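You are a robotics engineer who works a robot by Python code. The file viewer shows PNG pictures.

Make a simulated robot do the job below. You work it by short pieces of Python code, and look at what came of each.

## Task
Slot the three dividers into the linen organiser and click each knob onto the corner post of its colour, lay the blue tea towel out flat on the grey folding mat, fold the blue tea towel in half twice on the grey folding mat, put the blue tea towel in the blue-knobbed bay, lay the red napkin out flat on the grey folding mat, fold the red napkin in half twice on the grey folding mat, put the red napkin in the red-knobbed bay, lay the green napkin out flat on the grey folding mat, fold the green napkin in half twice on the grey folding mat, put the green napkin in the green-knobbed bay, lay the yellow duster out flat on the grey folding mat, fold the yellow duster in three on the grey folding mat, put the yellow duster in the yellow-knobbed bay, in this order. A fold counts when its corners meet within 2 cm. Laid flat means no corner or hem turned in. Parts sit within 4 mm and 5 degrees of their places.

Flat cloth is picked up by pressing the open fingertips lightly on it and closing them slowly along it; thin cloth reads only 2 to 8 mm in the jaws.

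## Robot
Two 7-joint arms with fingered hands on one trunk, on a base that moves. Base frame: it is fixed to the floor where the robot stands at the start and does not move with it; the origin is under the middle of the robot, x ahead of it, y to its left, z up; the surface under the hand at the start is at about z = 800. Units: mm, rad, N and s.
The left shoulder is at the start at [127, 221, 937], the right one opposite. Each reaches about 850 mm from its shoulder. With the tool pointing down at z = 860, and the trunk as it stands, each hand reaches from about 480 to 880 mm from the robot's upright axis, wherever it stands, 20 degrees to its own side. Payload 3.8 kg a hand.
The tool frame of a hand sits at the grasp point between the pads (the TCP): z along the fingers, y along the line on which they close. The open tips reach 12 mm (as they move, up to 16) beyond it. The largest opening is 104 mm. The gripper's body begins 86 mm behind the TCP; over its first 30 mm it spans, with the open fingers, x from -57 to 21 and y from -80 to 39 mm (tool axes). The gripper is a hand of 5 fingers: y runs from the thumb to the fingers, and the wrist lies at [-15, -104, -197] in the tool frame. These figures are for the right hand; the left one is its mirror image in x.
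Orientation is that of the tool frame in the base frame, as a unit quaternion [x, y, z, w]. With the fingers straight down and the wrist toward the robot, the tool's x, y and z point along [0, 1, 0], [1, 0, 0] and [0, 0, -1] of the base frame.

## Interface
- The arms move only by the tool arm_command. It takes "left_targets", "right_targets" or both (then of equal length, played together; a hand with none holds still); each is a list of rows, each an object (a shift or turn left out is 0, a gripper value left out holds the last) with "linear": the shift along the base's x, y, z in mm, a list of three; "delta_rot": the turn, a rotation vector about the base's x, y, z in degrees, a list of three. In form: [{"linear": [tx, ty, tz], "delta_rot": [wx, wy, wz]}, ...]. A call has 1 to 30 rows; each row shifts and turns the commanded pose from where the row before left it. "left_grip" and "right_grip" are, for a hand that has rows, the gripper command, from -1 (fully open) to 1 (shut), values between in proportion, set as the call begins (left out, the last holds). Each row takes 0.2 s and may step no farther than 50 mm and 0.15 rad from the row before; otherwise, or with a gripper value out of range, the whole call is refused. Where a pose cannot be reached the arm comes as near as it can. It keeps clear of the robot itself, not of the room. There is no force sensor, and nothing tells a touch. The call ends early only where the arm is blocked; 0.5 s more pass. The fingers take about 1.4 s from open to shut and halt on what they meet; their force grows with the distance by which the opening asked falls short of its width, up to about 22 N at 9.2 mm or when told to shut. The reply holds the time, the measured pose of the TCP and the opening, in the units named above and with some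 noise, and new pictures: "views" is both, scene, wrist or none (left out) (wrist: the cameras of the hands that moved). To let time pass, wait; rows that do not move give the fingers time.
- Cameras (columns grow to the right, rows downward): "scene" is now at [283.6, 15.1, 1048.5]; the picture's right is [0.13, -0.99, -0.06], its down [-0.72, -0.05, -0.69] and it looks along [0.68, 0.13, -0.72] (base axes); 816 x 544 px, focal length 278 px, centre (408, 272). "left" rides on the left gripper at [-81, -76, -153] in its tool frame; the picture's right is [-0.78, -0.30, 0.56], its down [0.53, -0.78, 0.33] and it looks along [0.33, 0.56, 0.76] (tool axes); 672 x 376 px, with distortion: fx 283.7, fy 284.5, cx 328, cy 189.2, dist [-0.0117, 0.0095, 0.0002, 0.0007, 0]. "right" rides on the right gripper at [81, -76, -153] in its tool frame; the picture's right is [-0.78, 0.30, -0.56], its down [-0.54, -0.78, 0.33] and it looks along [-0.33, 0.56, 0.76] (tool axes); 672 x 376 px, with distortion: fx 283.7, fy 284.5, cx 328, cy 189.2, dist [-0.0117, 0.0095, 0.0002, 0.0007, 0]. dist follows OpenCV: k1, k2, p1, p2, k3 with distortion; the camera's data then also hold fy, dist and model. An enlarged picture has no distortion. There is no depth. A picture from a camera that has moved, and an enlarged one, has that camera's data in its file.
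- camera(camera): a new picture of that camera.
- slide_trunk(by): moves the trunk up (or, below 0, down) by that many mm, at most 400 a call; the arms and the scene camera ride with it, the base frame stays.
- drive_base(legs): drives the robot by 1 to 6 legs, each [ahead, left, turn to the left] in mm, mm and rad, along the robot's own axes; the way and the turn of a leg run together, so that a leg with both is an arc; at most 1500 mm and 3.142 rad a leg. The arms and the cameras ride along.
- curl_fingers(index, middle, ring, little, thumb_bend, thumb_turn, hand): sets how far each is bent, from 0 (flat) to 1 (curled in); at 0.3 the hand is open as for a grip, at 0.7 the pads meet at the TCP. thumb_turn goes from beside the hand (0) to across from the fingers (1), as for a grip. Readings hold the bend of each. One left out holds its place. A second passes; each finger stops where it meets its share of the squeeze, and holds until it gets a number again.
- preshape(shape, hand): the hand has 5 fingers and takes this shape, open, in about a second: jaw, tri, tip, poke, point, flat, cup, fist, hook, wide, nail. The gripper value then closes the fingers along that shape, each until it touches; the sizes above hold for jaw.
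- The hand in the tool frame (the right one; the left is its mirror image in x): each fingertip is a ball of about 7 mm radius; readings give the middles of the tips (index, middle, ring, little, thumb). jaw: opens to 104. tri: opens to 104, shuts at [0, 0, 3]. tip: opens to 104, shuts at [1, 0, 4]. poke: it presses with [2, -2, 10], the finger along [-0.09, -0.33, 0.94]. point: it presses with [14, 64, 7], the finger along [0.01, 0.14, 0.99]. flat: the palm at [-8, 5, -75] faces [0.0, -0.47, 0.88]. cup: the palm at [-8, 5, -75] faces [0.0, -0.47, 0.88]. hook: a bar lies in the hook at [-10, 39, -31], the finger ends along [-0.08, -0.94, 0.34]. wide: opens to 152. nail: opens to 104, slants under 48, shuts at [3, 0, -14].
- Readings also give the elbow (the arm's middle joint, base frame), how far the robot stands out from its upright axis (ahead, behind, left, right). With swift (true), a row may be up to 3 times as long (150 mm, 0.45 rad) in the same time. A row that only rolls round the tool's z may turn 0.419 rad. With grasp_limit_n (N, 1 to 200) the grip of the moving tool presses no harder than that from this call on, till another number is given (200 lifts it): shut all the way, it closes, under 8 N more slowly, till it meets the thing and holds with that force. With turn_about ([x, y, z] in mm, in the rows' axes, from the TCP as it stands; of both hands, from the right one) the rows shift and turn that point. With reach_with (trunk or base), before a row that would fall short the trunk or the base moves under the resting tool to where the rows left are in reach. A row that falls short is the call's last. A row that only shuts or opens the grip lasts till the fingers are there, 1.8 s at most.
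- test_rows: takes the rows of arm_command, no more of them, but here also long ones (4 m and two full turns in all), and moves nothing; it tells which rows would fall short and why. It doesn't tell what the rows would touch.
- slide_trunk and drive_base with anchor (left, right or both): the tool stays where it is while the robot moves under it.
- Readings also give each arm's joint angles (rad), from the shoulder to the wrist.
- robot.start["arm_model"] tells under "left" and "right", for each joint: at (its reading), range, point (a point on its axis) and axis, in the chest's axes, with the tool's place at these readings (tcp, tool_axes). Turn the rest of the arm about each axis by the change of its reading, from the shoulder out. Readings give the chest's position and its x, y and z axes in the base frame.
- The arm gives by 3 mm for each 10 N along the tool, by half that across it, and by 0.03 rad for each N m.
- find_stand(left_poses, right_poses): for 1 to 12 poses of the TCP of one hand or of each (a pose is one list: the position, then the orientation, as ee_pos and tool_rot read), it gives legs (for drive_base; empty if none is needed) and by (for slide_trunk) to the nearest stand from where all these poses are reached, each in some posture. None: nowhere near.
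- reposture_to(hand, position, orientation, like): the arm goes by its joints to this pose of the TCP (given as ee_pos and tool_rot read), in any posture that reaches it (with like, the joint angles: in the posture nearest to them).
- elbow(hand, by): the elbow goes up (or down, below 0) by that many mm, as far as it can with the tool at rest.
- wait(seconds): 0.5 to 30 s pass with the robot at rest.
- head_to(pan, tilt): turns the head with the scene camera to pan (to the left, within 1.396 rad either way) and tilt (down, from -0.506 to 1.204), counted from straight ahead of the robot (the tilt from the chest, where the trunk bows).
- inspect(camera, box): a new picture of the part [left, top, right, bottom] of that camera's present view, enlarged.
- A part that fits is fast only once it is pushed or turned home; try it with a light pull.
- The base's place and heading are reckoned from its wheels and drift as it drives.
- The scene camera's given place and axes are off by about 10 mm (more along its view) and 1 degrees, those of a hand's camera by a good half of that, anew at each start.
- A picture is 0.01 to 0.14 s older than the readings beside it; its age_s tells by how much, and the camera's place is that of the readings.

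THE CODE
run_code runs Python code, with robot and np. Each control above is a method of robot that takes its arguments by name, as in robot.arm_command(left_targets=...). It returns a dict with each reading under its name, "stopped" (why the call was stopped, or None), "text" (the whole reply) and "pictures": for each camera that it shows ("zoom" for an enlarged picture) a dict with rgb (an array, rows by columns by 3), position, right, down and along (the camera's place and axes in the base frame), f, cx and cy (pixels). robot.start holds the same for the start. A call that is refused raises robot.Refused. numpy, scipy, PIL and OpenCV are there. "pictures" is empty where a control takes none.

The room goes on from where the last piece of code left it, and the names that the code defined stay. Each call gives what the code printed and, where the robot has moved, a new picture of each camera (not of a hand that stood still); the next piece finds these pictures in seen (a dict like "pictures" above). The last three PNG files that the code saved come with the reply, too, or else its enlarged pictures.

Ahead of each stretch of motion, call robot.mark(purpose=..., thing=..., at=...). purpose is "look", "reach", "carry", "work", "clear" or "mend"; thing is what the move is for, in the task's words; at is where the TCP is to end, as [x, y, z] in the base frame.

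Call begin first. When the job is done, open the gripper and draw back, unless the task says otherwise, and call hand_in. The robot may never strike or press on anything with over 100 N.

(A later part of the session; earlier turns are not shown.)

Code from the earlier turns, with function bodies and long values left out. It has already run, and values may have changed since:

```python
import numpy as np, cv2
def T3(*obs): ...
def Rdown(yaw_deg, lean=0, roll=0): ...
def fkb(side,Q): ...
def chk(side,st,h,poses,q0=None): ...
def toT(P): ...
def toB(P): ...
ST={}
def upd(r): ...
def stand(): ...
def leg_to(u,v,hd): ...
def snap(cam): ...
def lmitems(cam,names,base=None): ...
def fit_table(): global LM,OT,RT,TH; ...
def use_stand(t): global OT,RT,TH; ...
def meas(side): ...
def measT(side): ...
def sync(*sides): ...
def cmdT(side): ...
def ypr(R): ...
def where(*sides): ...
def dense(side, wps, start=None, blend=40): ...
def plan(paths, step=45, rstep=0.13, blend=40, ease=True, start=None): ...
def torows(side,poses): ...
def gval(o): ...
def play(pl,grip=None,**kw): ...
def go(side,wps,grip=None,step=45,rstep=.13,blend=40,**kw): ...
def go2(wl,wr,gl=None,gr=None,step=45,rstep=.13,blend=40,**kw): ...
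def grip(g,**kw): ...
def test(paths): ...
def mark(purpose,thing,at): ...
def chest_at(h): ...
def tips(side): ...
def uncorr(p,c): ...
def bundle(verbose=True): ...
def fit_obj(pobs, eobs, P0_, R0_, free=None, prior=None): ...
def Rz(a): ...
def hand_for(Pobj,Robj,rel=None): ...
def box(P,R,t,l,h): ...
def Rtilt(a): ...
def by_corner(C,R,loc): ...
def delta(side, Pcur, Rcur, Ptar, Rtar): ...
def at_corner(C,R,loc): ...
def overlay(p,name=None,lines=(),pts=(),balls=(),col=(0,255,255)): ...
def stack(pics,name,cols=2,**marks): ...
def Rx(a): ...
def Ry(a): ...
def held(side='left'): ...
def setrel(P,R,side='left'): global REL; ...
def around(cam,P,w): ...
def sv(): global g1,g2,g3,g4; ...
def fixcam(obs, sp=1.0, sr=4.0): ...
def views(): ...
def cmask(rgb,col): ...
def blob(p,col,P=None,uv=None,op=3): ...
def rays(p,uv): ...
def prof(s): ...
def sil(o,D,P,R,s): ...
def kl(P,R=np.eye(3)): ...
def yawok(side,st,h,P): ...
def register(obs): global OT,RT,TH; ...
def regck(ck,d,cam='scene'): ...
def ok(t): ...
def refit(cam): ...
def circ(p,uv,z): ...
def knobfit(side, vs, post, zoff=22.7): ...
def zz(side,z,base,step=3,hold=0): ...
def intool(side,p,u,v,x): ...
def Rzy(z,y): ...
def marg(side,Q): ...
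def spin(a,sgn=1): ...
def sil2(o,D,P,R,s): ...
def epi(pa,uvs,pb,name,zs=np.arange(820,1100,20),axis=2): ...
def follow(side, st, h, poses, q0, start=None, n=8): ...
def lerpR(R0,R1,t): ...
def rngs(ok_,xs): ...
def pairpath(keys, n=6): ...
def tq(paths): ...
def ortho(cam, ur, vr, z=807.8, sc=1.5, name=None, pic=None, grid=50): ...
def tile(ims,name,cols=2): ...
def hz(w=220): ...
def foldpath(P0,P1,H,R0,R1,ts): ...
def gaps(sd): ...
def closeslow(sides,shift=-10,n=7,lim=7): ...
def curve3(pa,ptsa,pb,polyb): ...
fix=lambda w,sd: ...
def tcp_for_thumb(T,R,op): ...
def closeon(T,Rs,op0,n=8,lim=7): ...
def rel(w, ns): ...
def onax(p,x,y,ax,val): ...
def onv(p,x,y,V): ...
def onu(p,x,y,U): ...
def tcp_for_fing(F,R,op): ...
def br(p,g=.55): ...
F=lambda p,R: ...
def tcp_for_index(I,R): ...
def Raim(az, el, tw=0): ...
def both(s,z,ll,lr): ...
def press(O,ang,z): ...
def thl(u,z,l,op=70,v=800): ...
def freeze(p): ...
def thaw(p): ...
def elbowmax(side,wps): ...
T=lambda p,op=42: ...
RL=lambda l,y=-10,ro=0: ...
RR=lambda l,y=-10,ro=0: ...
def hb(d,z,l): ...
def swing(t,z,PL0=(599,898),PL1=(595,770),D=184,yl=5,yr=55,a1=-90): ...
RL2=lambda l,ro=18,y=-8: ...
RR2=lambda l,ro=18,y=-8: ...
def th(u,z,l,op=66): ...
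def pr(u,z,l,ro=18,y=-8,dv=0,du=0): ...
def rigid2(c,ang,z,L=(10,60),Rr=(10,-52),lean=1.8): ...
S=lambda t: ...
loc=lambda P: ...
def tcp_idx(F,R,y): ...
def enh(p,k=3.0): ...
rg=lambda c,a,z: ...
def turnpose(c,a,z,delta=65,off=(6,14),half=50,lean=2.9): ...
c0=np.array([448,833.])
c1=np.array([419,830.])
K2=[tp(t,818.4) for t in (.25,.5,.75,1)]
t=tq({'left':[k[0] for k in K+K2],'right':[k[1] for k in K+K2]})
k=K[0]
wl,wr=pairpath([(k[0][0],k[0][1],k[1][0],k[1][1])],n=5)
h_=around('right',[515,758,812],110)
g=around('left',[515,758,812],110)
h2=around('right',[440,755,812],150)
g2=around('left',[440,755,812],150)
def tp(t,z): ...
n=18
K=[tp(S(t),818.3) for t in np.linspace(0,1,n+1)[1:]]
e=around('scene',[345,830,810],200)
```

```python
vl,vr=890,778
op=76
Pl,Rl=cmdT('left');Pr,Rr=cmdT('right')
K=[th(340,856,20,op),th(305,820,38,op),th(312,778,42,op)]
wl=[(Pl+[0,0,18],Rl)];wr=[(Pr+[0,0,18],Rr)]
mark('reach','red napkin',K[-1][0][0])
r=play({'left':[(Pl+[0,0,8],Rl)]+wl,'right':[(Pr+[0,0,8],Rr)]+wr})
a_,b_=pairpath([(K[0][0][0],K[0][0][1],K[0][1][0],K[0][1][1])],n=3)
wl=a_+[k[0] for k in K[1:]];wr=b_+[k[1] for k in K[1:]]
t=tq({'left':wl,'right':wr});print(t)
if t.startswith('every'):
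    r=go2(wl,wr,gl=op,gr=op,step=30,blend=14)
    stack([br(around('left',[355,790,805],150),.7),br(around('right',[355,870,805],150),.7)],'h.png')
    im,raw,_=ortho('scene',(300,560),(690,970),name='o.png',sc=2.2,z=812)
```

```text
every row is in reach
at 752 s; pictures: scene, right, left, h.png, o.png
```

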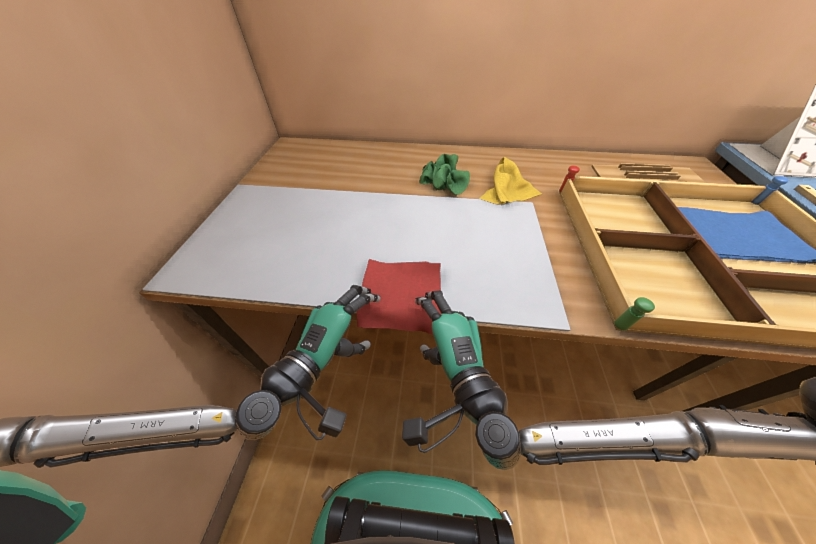

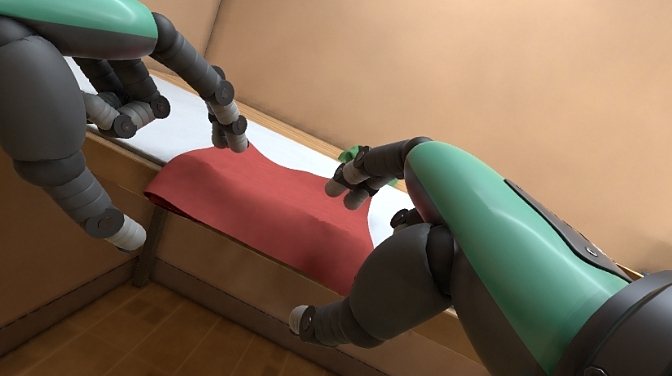

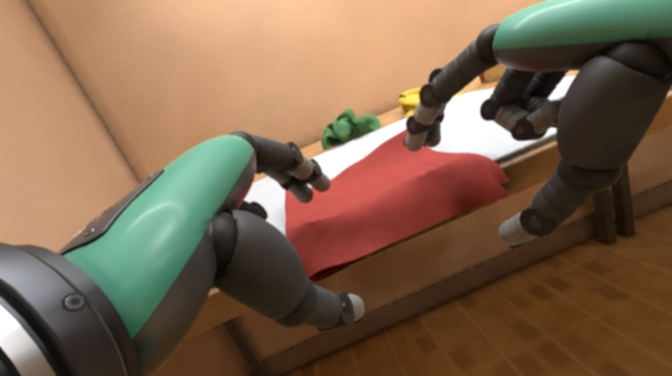

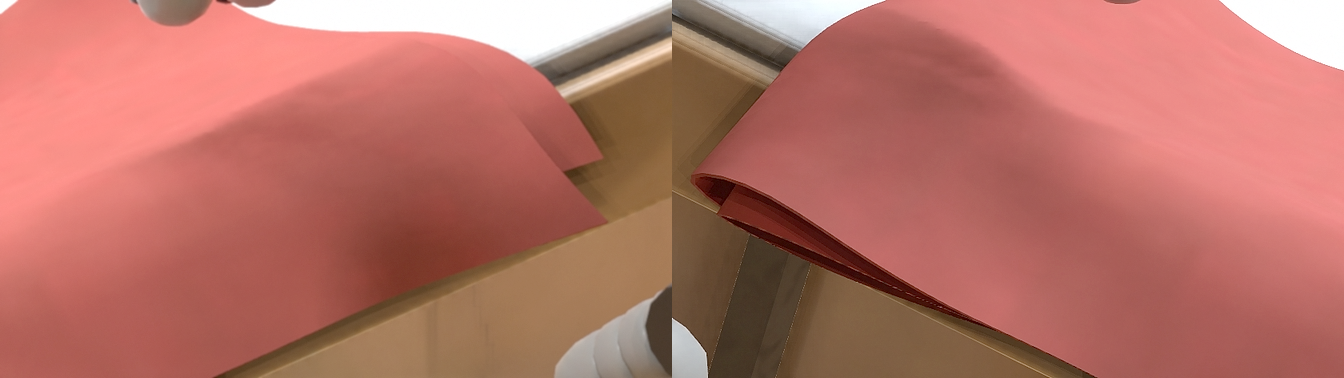

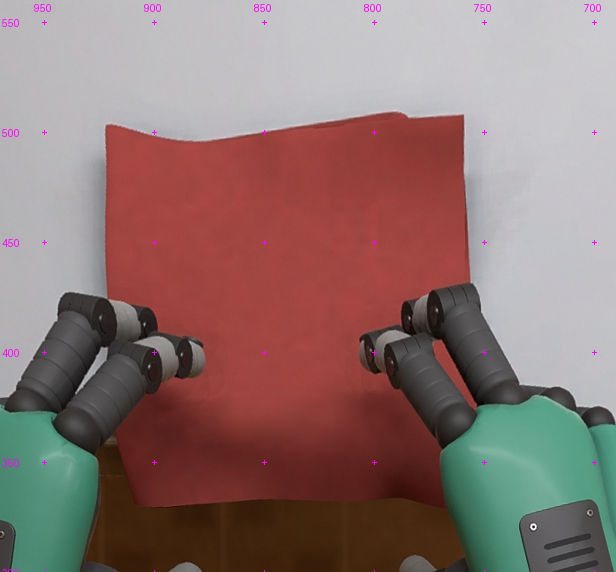

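```python
Rv=Rdown(14,62,10);Pv=np.array([322,690,748.])
t=tq({'right':[(Pv,Rv)]});print(t)
print(Pv+Rv@np.array([81,-76,-153]),Pv+Rv@np.array([0,50,5]),Pv+Rv@np.array([0,-50,5]))
```

```text
every row is in reach
[133.37 697.8  758.24] [348.78 697.57 789.84] [303.23 686.22 701.54]
at 752 s; pictures: scene
```

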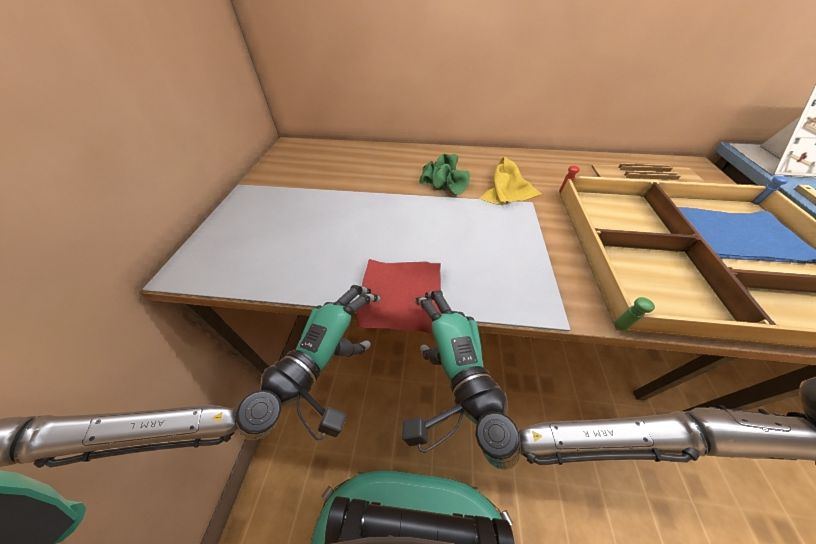

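```python
Rv=Rdown(32,60,8);Pv=np.array([295,660,740.])
P0,R0=cmdT('right')
w=[(P0+[-38,-25,-5],lerpR(R0,Rv,.3)),(Pv,Rv)]
t=tq({'right':w});print(t,Pv+Rv@np.array([81,-76,-153]),Pv+Rv@np.array([0,50,5]))
if t.startswith('every'):
    mark('look','red napkin',Pv)
    r=go('right',w,step=35,blend=15)
    h_=around('right',[352,775,795],110);h2=around('right',[352,850,795],200)
    stack([br(h_,.6),br(h2,.6)],'h.png')
```

```text
every row is in reach [112.   615.12 755.57] [319.47 676.11 780.83]
at 754 s; pictures: scene, right, h.png
```

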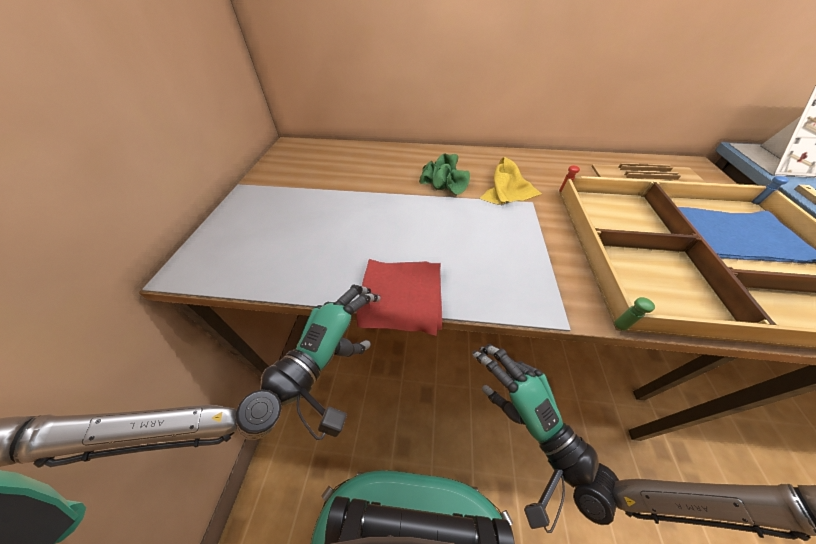

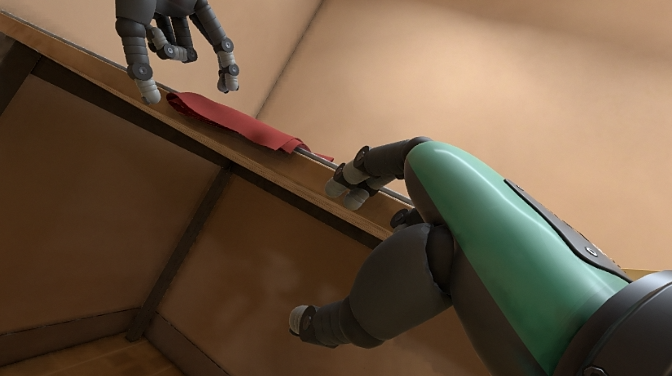

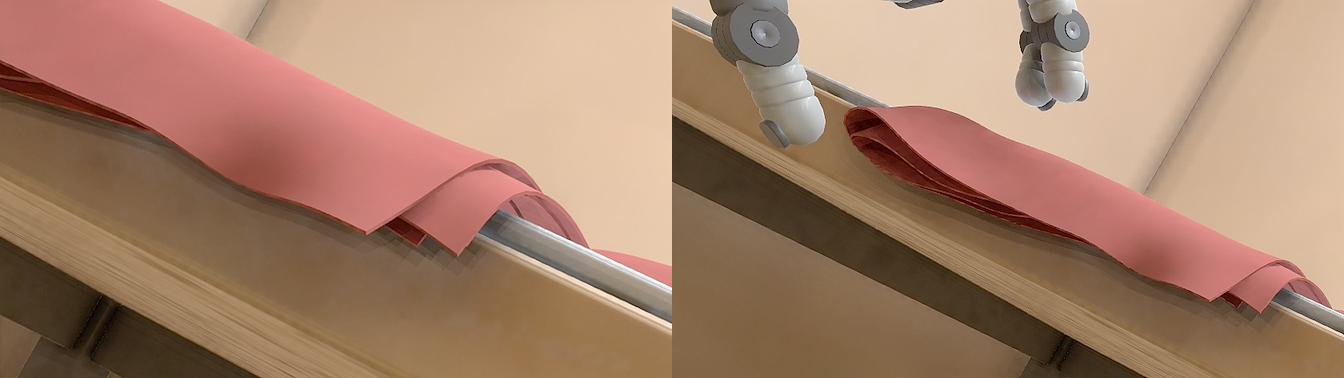

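```python
h_=around('right',[348,762,790],50);g=around('left',[348,762,790],80);e=around('scene',[348,762,790],70);h2=around('right',[345,880,795],110)
stack([br(h_,.6),br(g,.7),br(h2,.6)],'h.png');stack([br(e,.7)],'s.png',cols=1)
```

```text
at 754 s; pictures: h.png, s.png
```

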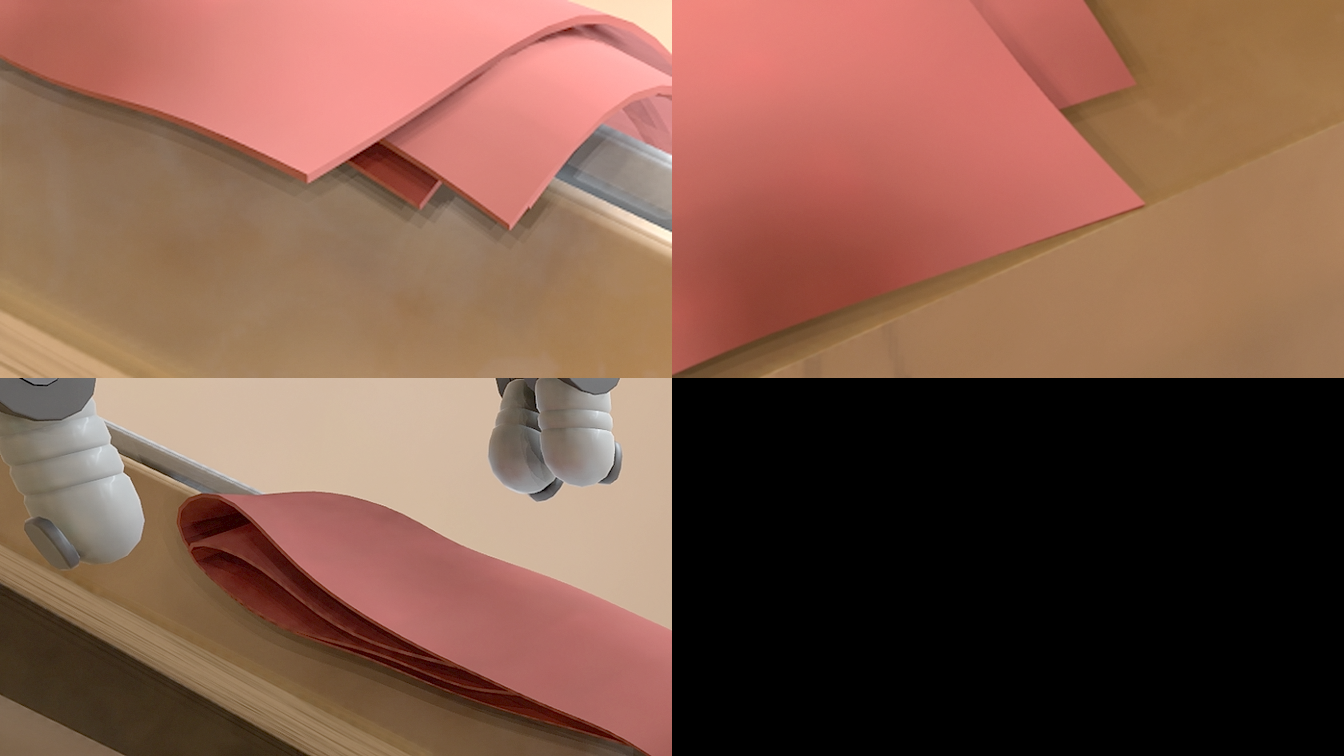

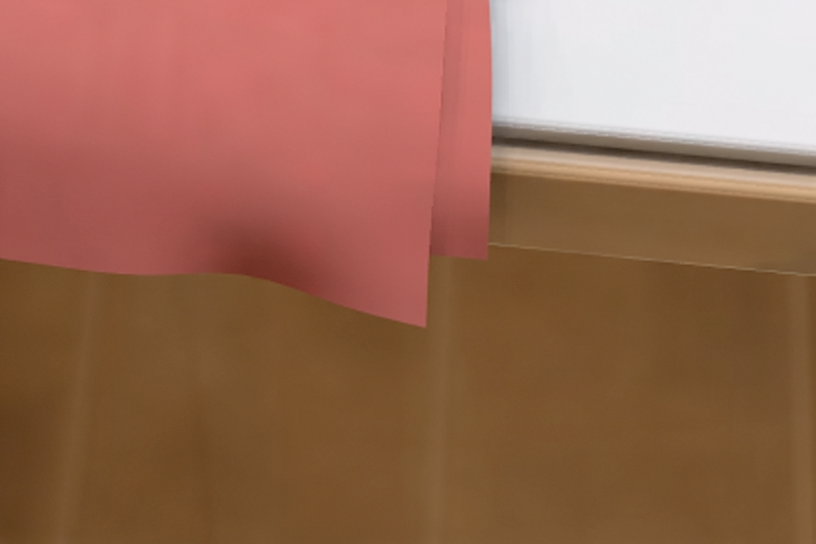

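```python
print('1',T3((h_,308,178),(g,1144-672,206),(e,426,326)))
print('2',T3((h_,510,227),(g,1136-672,85),(e,487,260)))
for U in (352,355,358,361): print(U,'3',onu(h_,529,209,U),'4',onu(h_,421,206,U))
print('table edge',onu(h_,600,215,362))
for U in (345,350,355): print(U,'outer bottom',onu(h2,290,634-378,U),onu(h2,450,703-378,U),'nose',onu(h2,180,520-378,U))
```

```text
1 (array([338.98, 758.85, 789.34]), [0.5, 1.4, 1.4])
2 (array([349.79, 749.51, 793.93]), [0.5, 1.4, 1.4])
352 3 [352.   750.16 795.51] 4 [352.   757.9  792.37]
355 3 [355.   751.81 795.97] 4 [355.   759.65 792.8 ]
358 3 [358.   753.46 796.44] 4 [358.   761.4  793.22]
361 3 [361.   755.11 796.9 ] 4 [361.   763.15 793.65]
table edge [362.   750.27 798.9 ]
345 outer bottom [345.   881.68 781.19] [345.   843.04 782.7 ] nose [345.   918.78 791.14]
350 outer bottom [350.   887.35 781.68] [350.   847.89 783.22] nose [350.   925.26 791.85]
355 outer bottom [355.   893.03 782.17] [355.   852.73 783.74] nose [355.   931.73 792.55]
at 754 s; pictures: none, as the robot has not moved
```

```python
op=100
thl=lambda u,z,l,v=888,op=100:(tcp_for_thumb([u,v,z],RL2(l),op),RL2(l))
w=[thl(325,762,48),thl(354,763,48)]
t=tq({'left':w+[thl(347,784,46),thl(360,820,28)]});print(t)
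if t.startswith('every'):
    mark('reach','red napkin',thl(360,820,28)[0])
    r=go('left',w,grip=100,step=14,blend=8)
    print(toT(tips('left'))[[0,1,4]])
    h1=around('right',[345,880,790],110)
    r=play({'left':[thl(353.5,770,48),thl(351,776,47),thl(347,783,46),thl(345.5,790,44)]})
    h2=around('right',[345,880,790],110);h3=around('right',[348,800,795],130)
    stack([br(h1,.6),br(h2,.6),br(h3,.6)],'h.png')
```

```text
every row is in reach
[[427.86 872.77 852.13]
 [434.87 888.85 847.96]
 [353.6  888.25 767.14]]
at 757 s; pictures: scene, left, h.png
```

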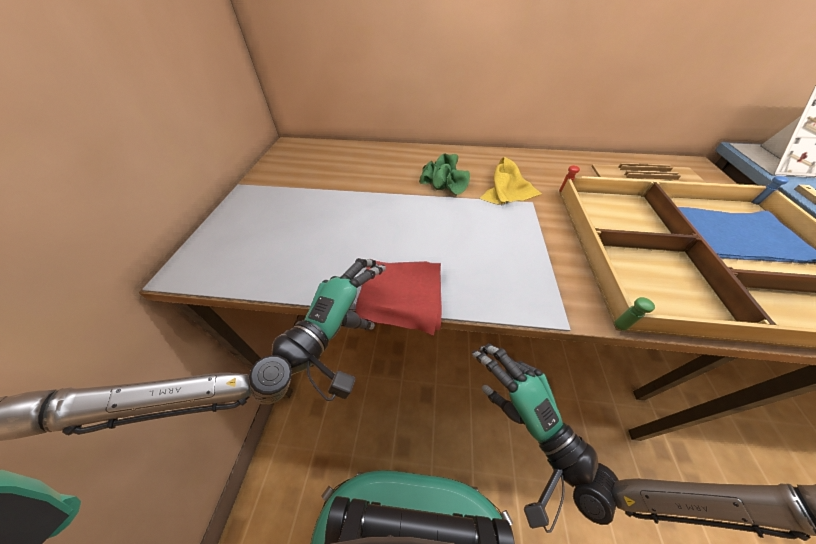

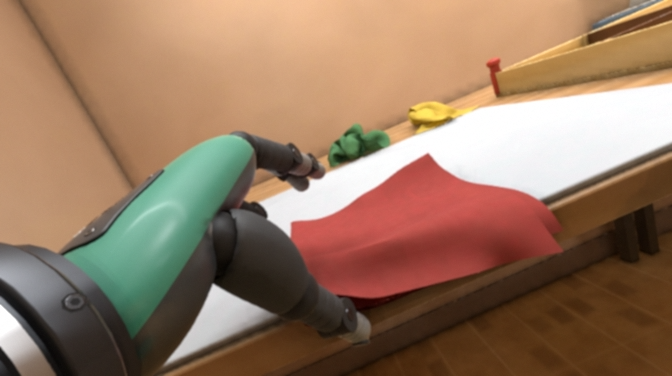

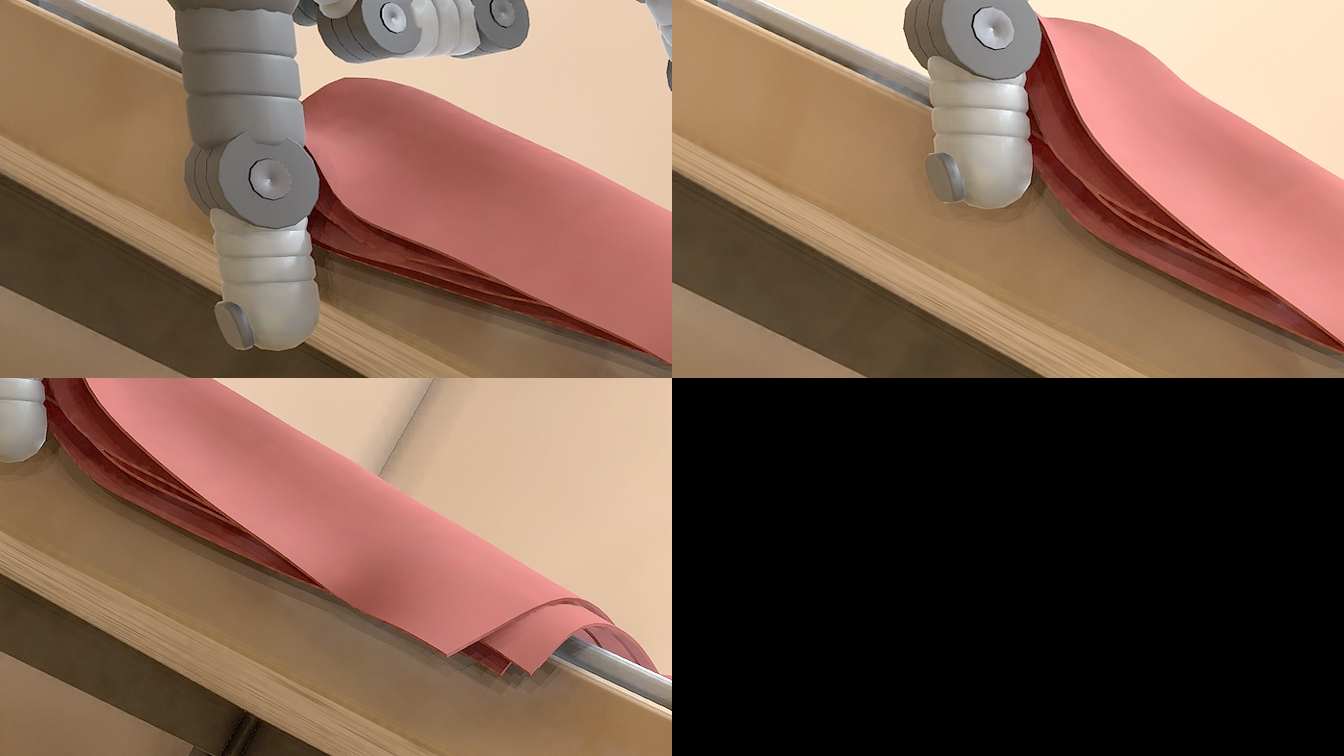

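```python
r=play({'left':[thl(349,795,43),thl(352.5,801,40),thl(353.5,808,37),thl(355,815,33),thl(360,821,29)]})
h2=around('right',[350,880,815],130);h3=around('right',[348,790,795],110)
stack([br(h2,.6),br(h3,.6)],'h.png')
```

```text
at 758 s; pictures: scene, left, h.png
```

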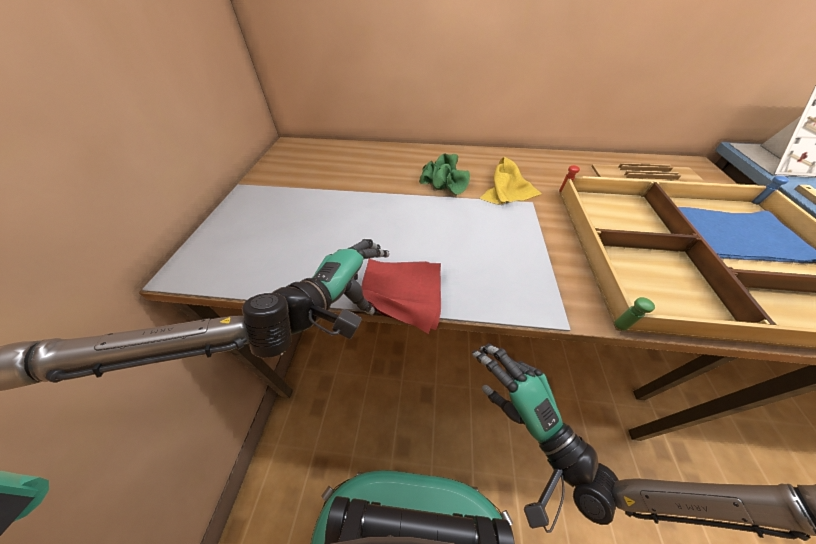

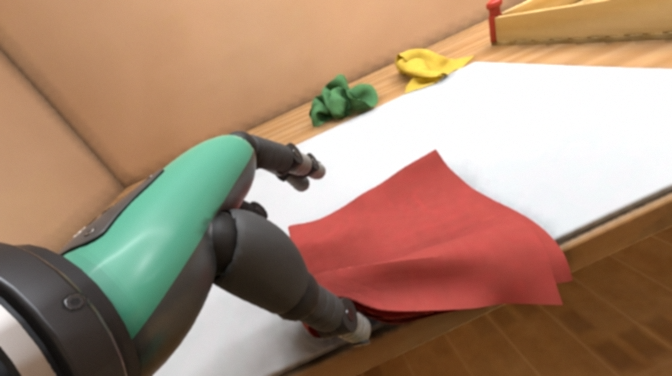

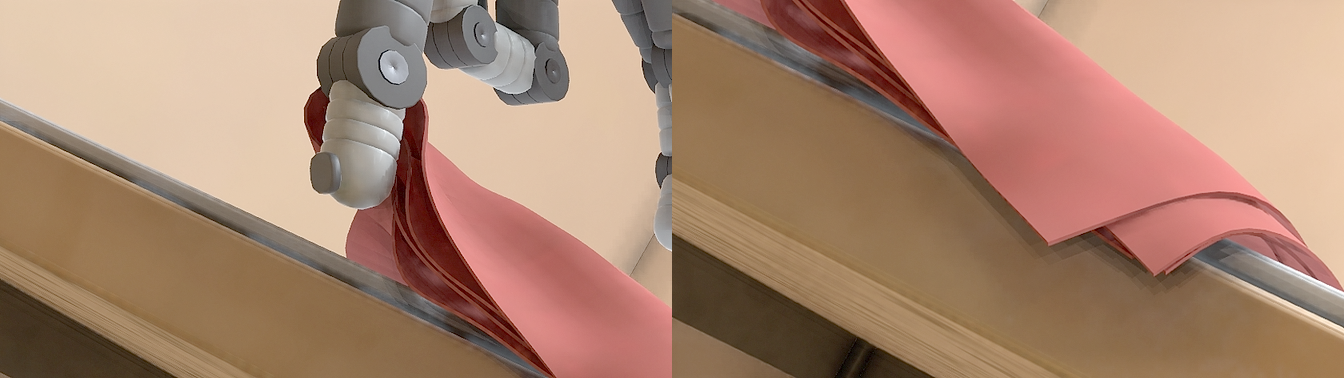

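```python
r=play({'left':[(tcp_for_thumb([361+i,888,821],RL2(29),o),RL2(29)) for i,o in enumerate((88,76,66,66))]},{'left':66})
r=closeon({'left':[368,888,822]},{'left':RL2(27)},66,n=8,lim=12)
r=play({'left':[cmdT('left')]*3})
print(gaps('left'),cmdT('left')[0])
h2=around('right',[360,880,820],130);h3=around('right',[348,780,797],90);g=around('left',[365,870,825],130)
stack([br(h2,.6),br(h3,.6),br(g,.7)],'h.png')
e=around('scene',[350,800,800],150);stack([br(e,.7)],'s.png',cols=1)
```

```text
[17.9 19.3] [373.58 888.06 827.69]
at 763 s; pictures: scene, left, h.png, s.png
```

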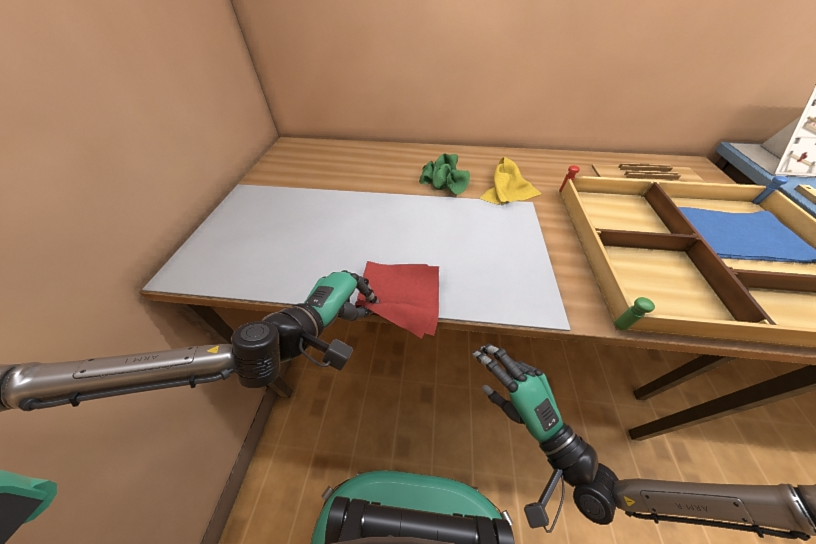

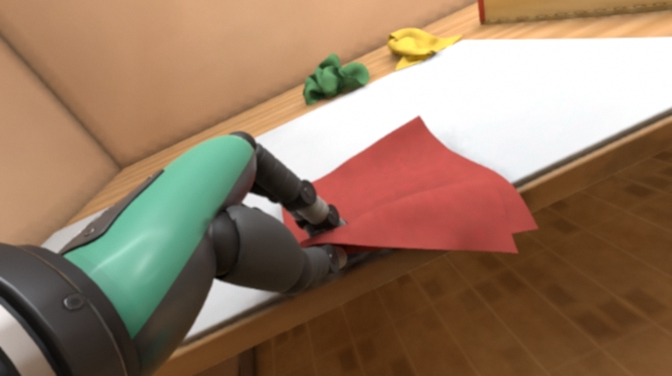

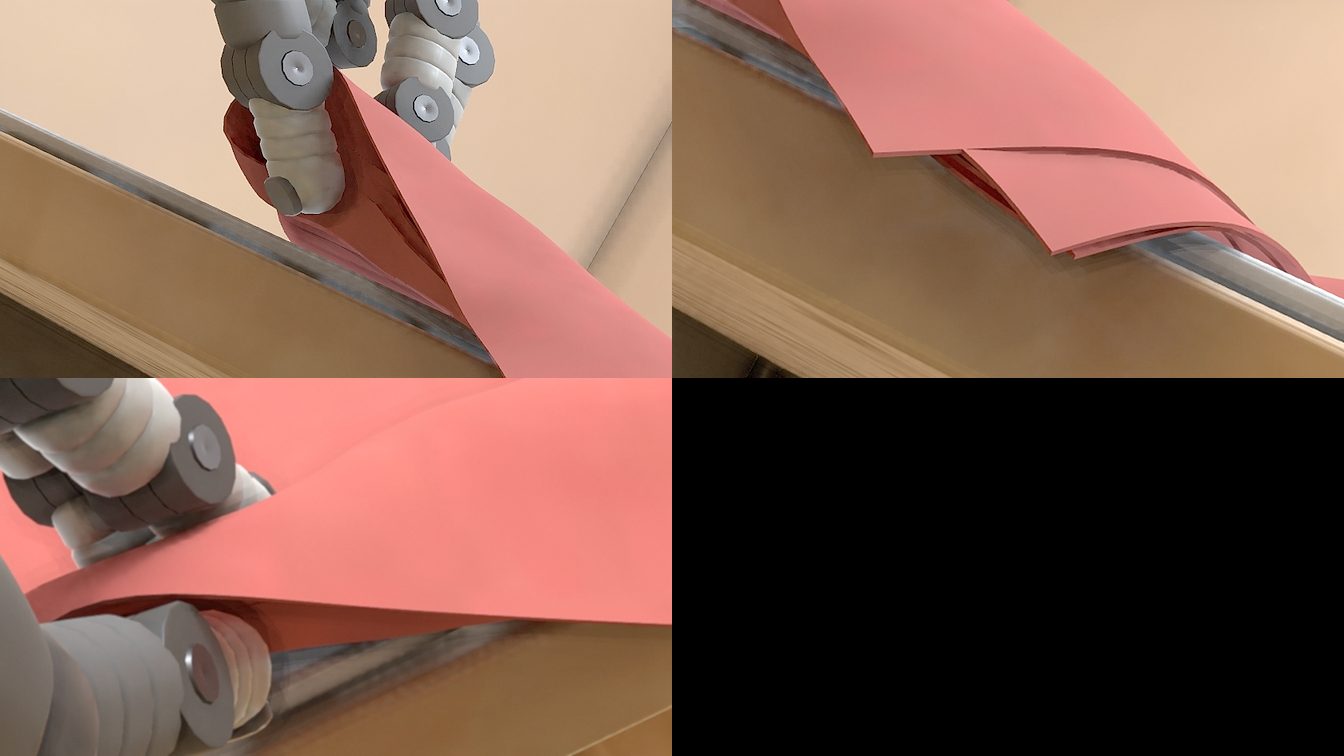

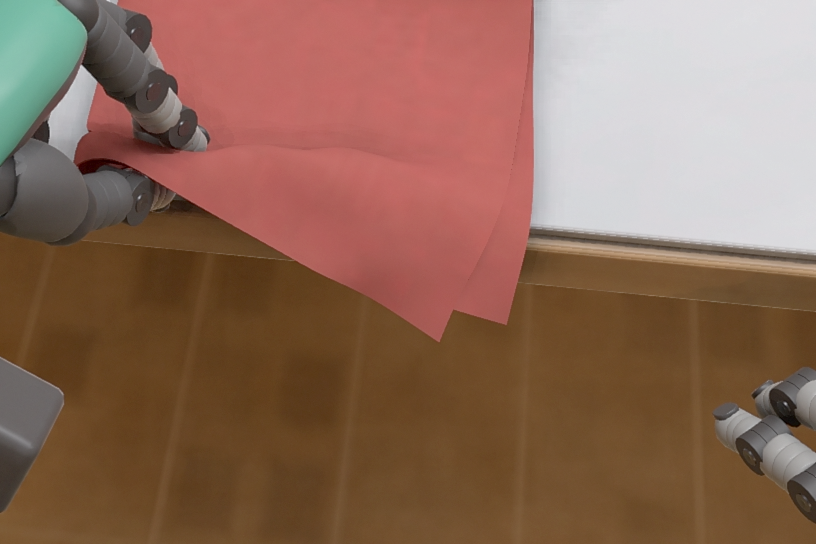

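```python
print('1',T3((h3,874-672,155),(e,440,342)),'2',T3((h3,1053-672,253),(e,506,324)))
thr=lambda u,z,l,v=782,op=84:(tcp_for_thumb([u,v,z],RR2(l),op),RR2(l))
w=[thr(300,745,52,v=750),thr(335,768,46),thr(353,774,44)]
w2=[thr(353,782,43),thr(352,789,42),thr(351.5,795,40),thr(353,801,38),thr(353.5,808,35),thr(355,815,32),thr(360,821,29)]
t=tq({'right':w+w2});print(t)
if t.startswith('every'):
    mark('reach','red napkin',w2[-1][0])
    r=go('right',w,grip=84,step=25,blend=12)
    g=around('left',[350,785,800],130)
    r=play({'right':w2})
    g2=around('left',[355,785,820],130);h2=around('right',[355,785,820],130)
    stack([br(g,.7),br(g2,.7),br(h2,.7)],'h.png')
    e=around('scene',[360,800,820],150);stack([br(e,.7)],'s.png',cols=1)
```

```text
1 (array([329.14, 787.24, 790.95]), [0.3, 0.3]) 2 (array([338.74, 764.55, 790.82]), [0.0, 0.0])
every row is in reach
at 767 s; pictures: scene, right, h.png, s.png
```

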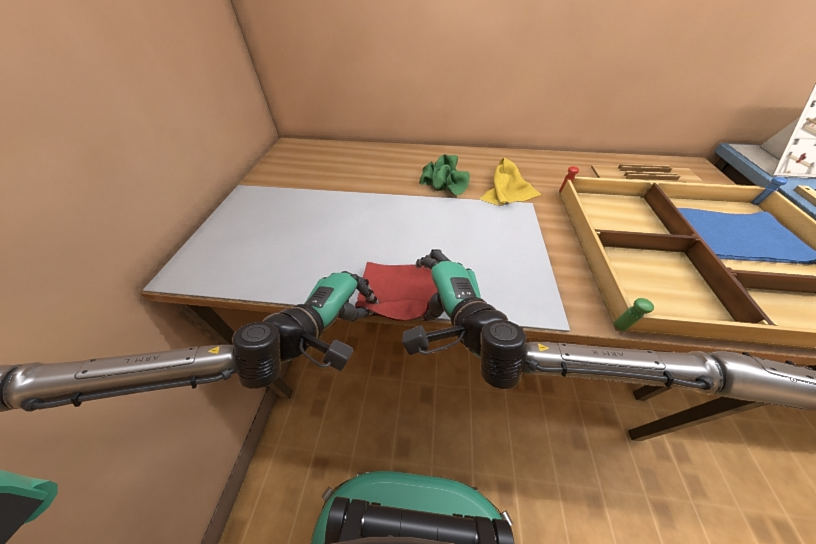

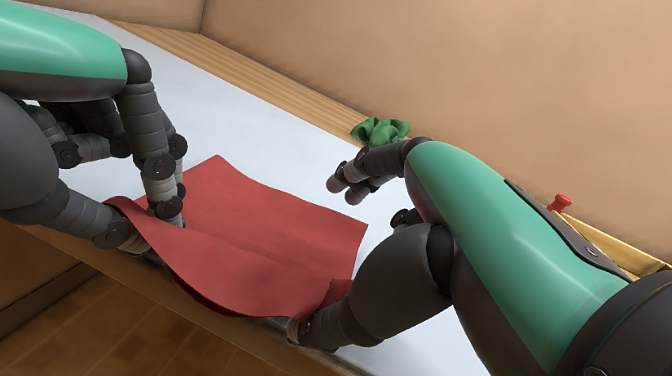

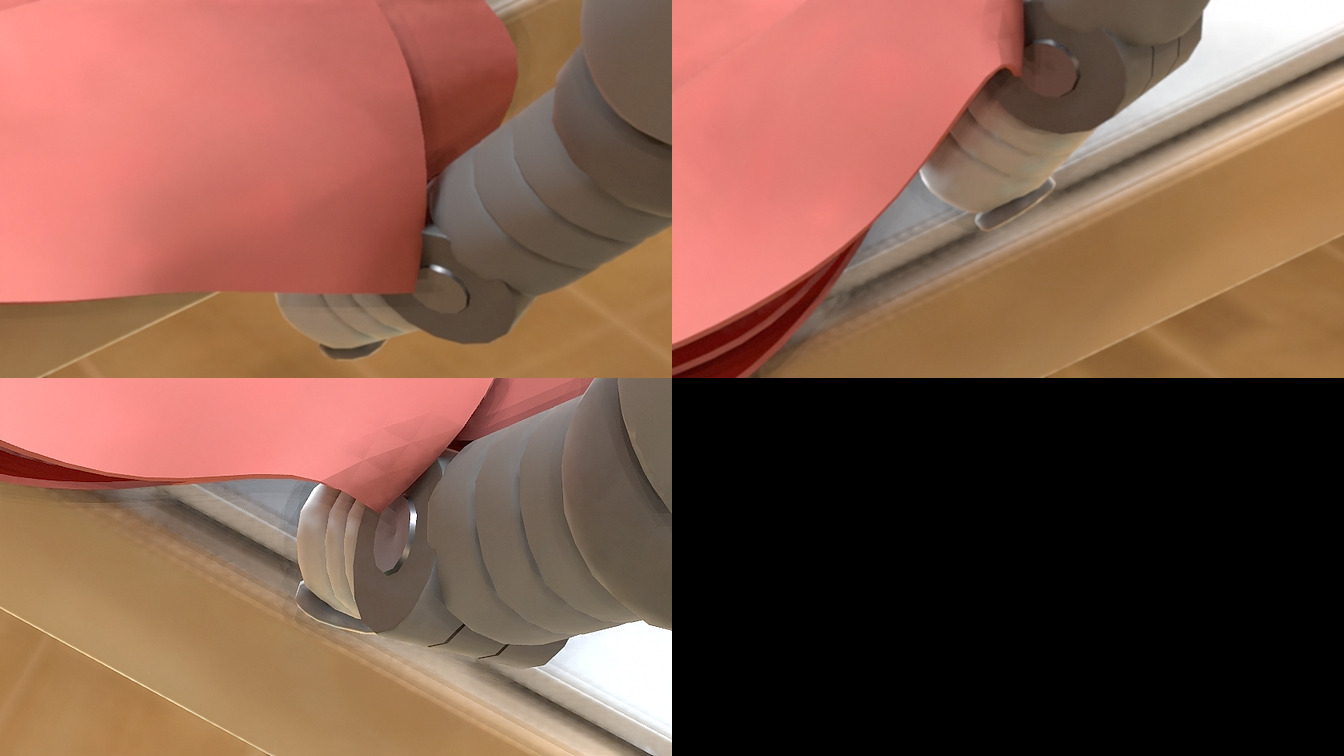

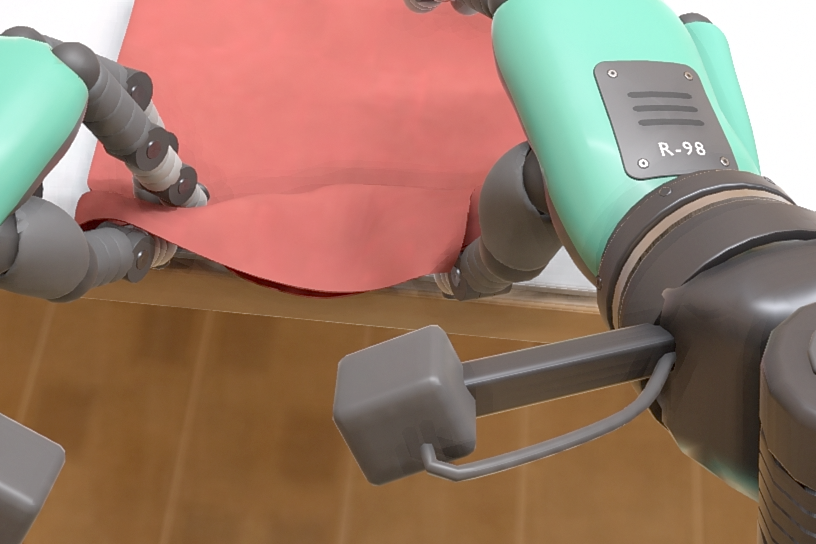

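```python
r=play({'right':[thr(361,821,29,v=777),thr(362,821,29,v=772),thr(363,821,29,v=768)]})
g2=around('left',[360,785,825],130);h2=around('right',[360,785,825],130);g3=around('left',[365,830,825],260);h3=around('right',[365,830,825],260)
stack([br(g2,.7),br(h2,.7),br(g3,.7),br(h3,.7)],'h.png')
e=around('scene',[360,800,820],150);stack([br(e,.7)],'s.png',cols=1)
```

```text
at 768 s; pictures: scene, right, h.png, s.png
```

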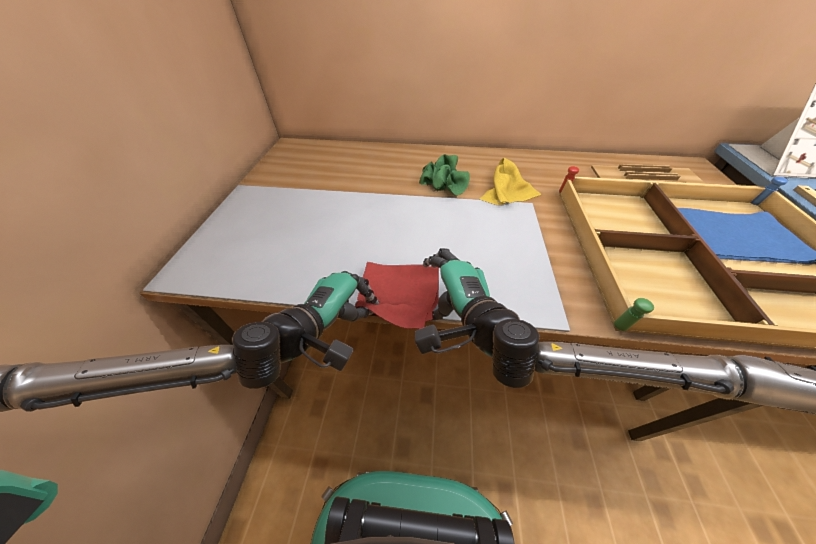

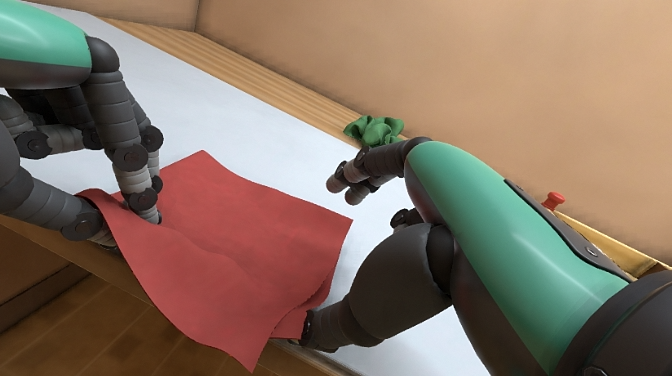

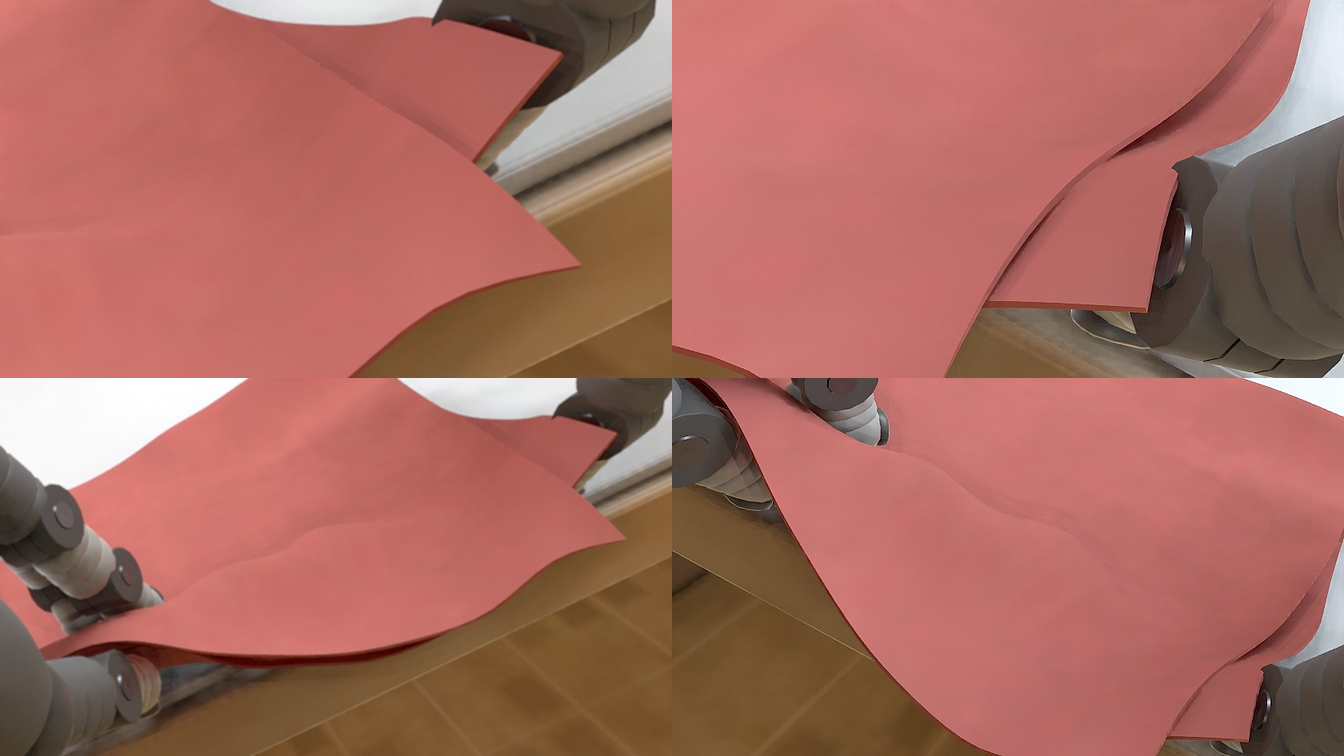

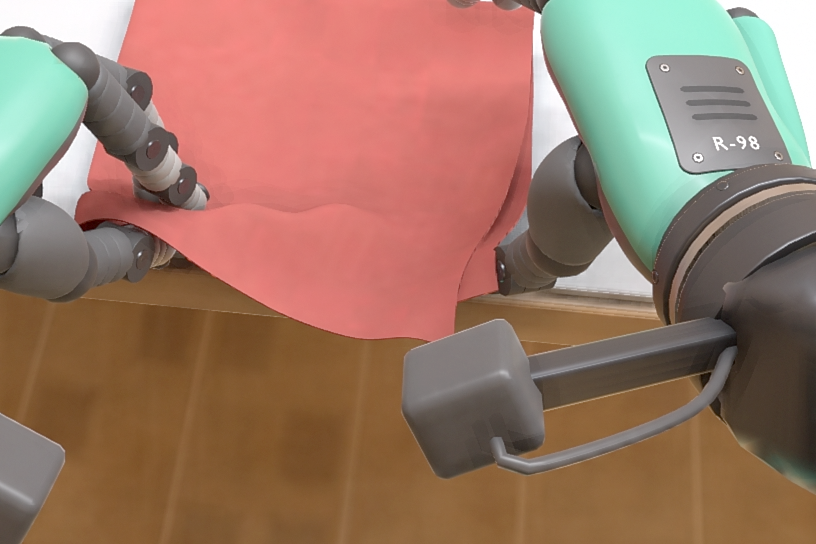

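```python
wl=[(np.array([366,888,825.]),RL2(38)),(np.array([357,888,819.]),RL2(50)),(np.array([352,888,814.]),RL2(60))]
wr=[thr(352,815,36,v=765),thr(346,792,48,v=762),thr(345,772,55,v=775)]
t=tq({'left':wl,'right':wr});print(t)
if t.startswith('every'):
    mark('mend','red napkin',wr[-1][0])
    r=go2(wl,wr,step=12,rstep=.09,blend=6)
    print(gaps('left'))
    g2=around('left',[345,785,800],130);h2=around('right',[345,785,800],130);g3=around('left',[350,830,810],260);h3=around('right',[350,830,810],260)
    stack([br(g2,.7),br(h2,.7),br(g3,.7),br(h3,.7)],'h.png')
    e=around('scene',[360,820,810],170);stack([br(e,.7)],'s.png',cols=1)
```

```text
every row is in reach
[17.9 19.3]
at 770 s; pictures: scene, right, left, h.png, s.png
```

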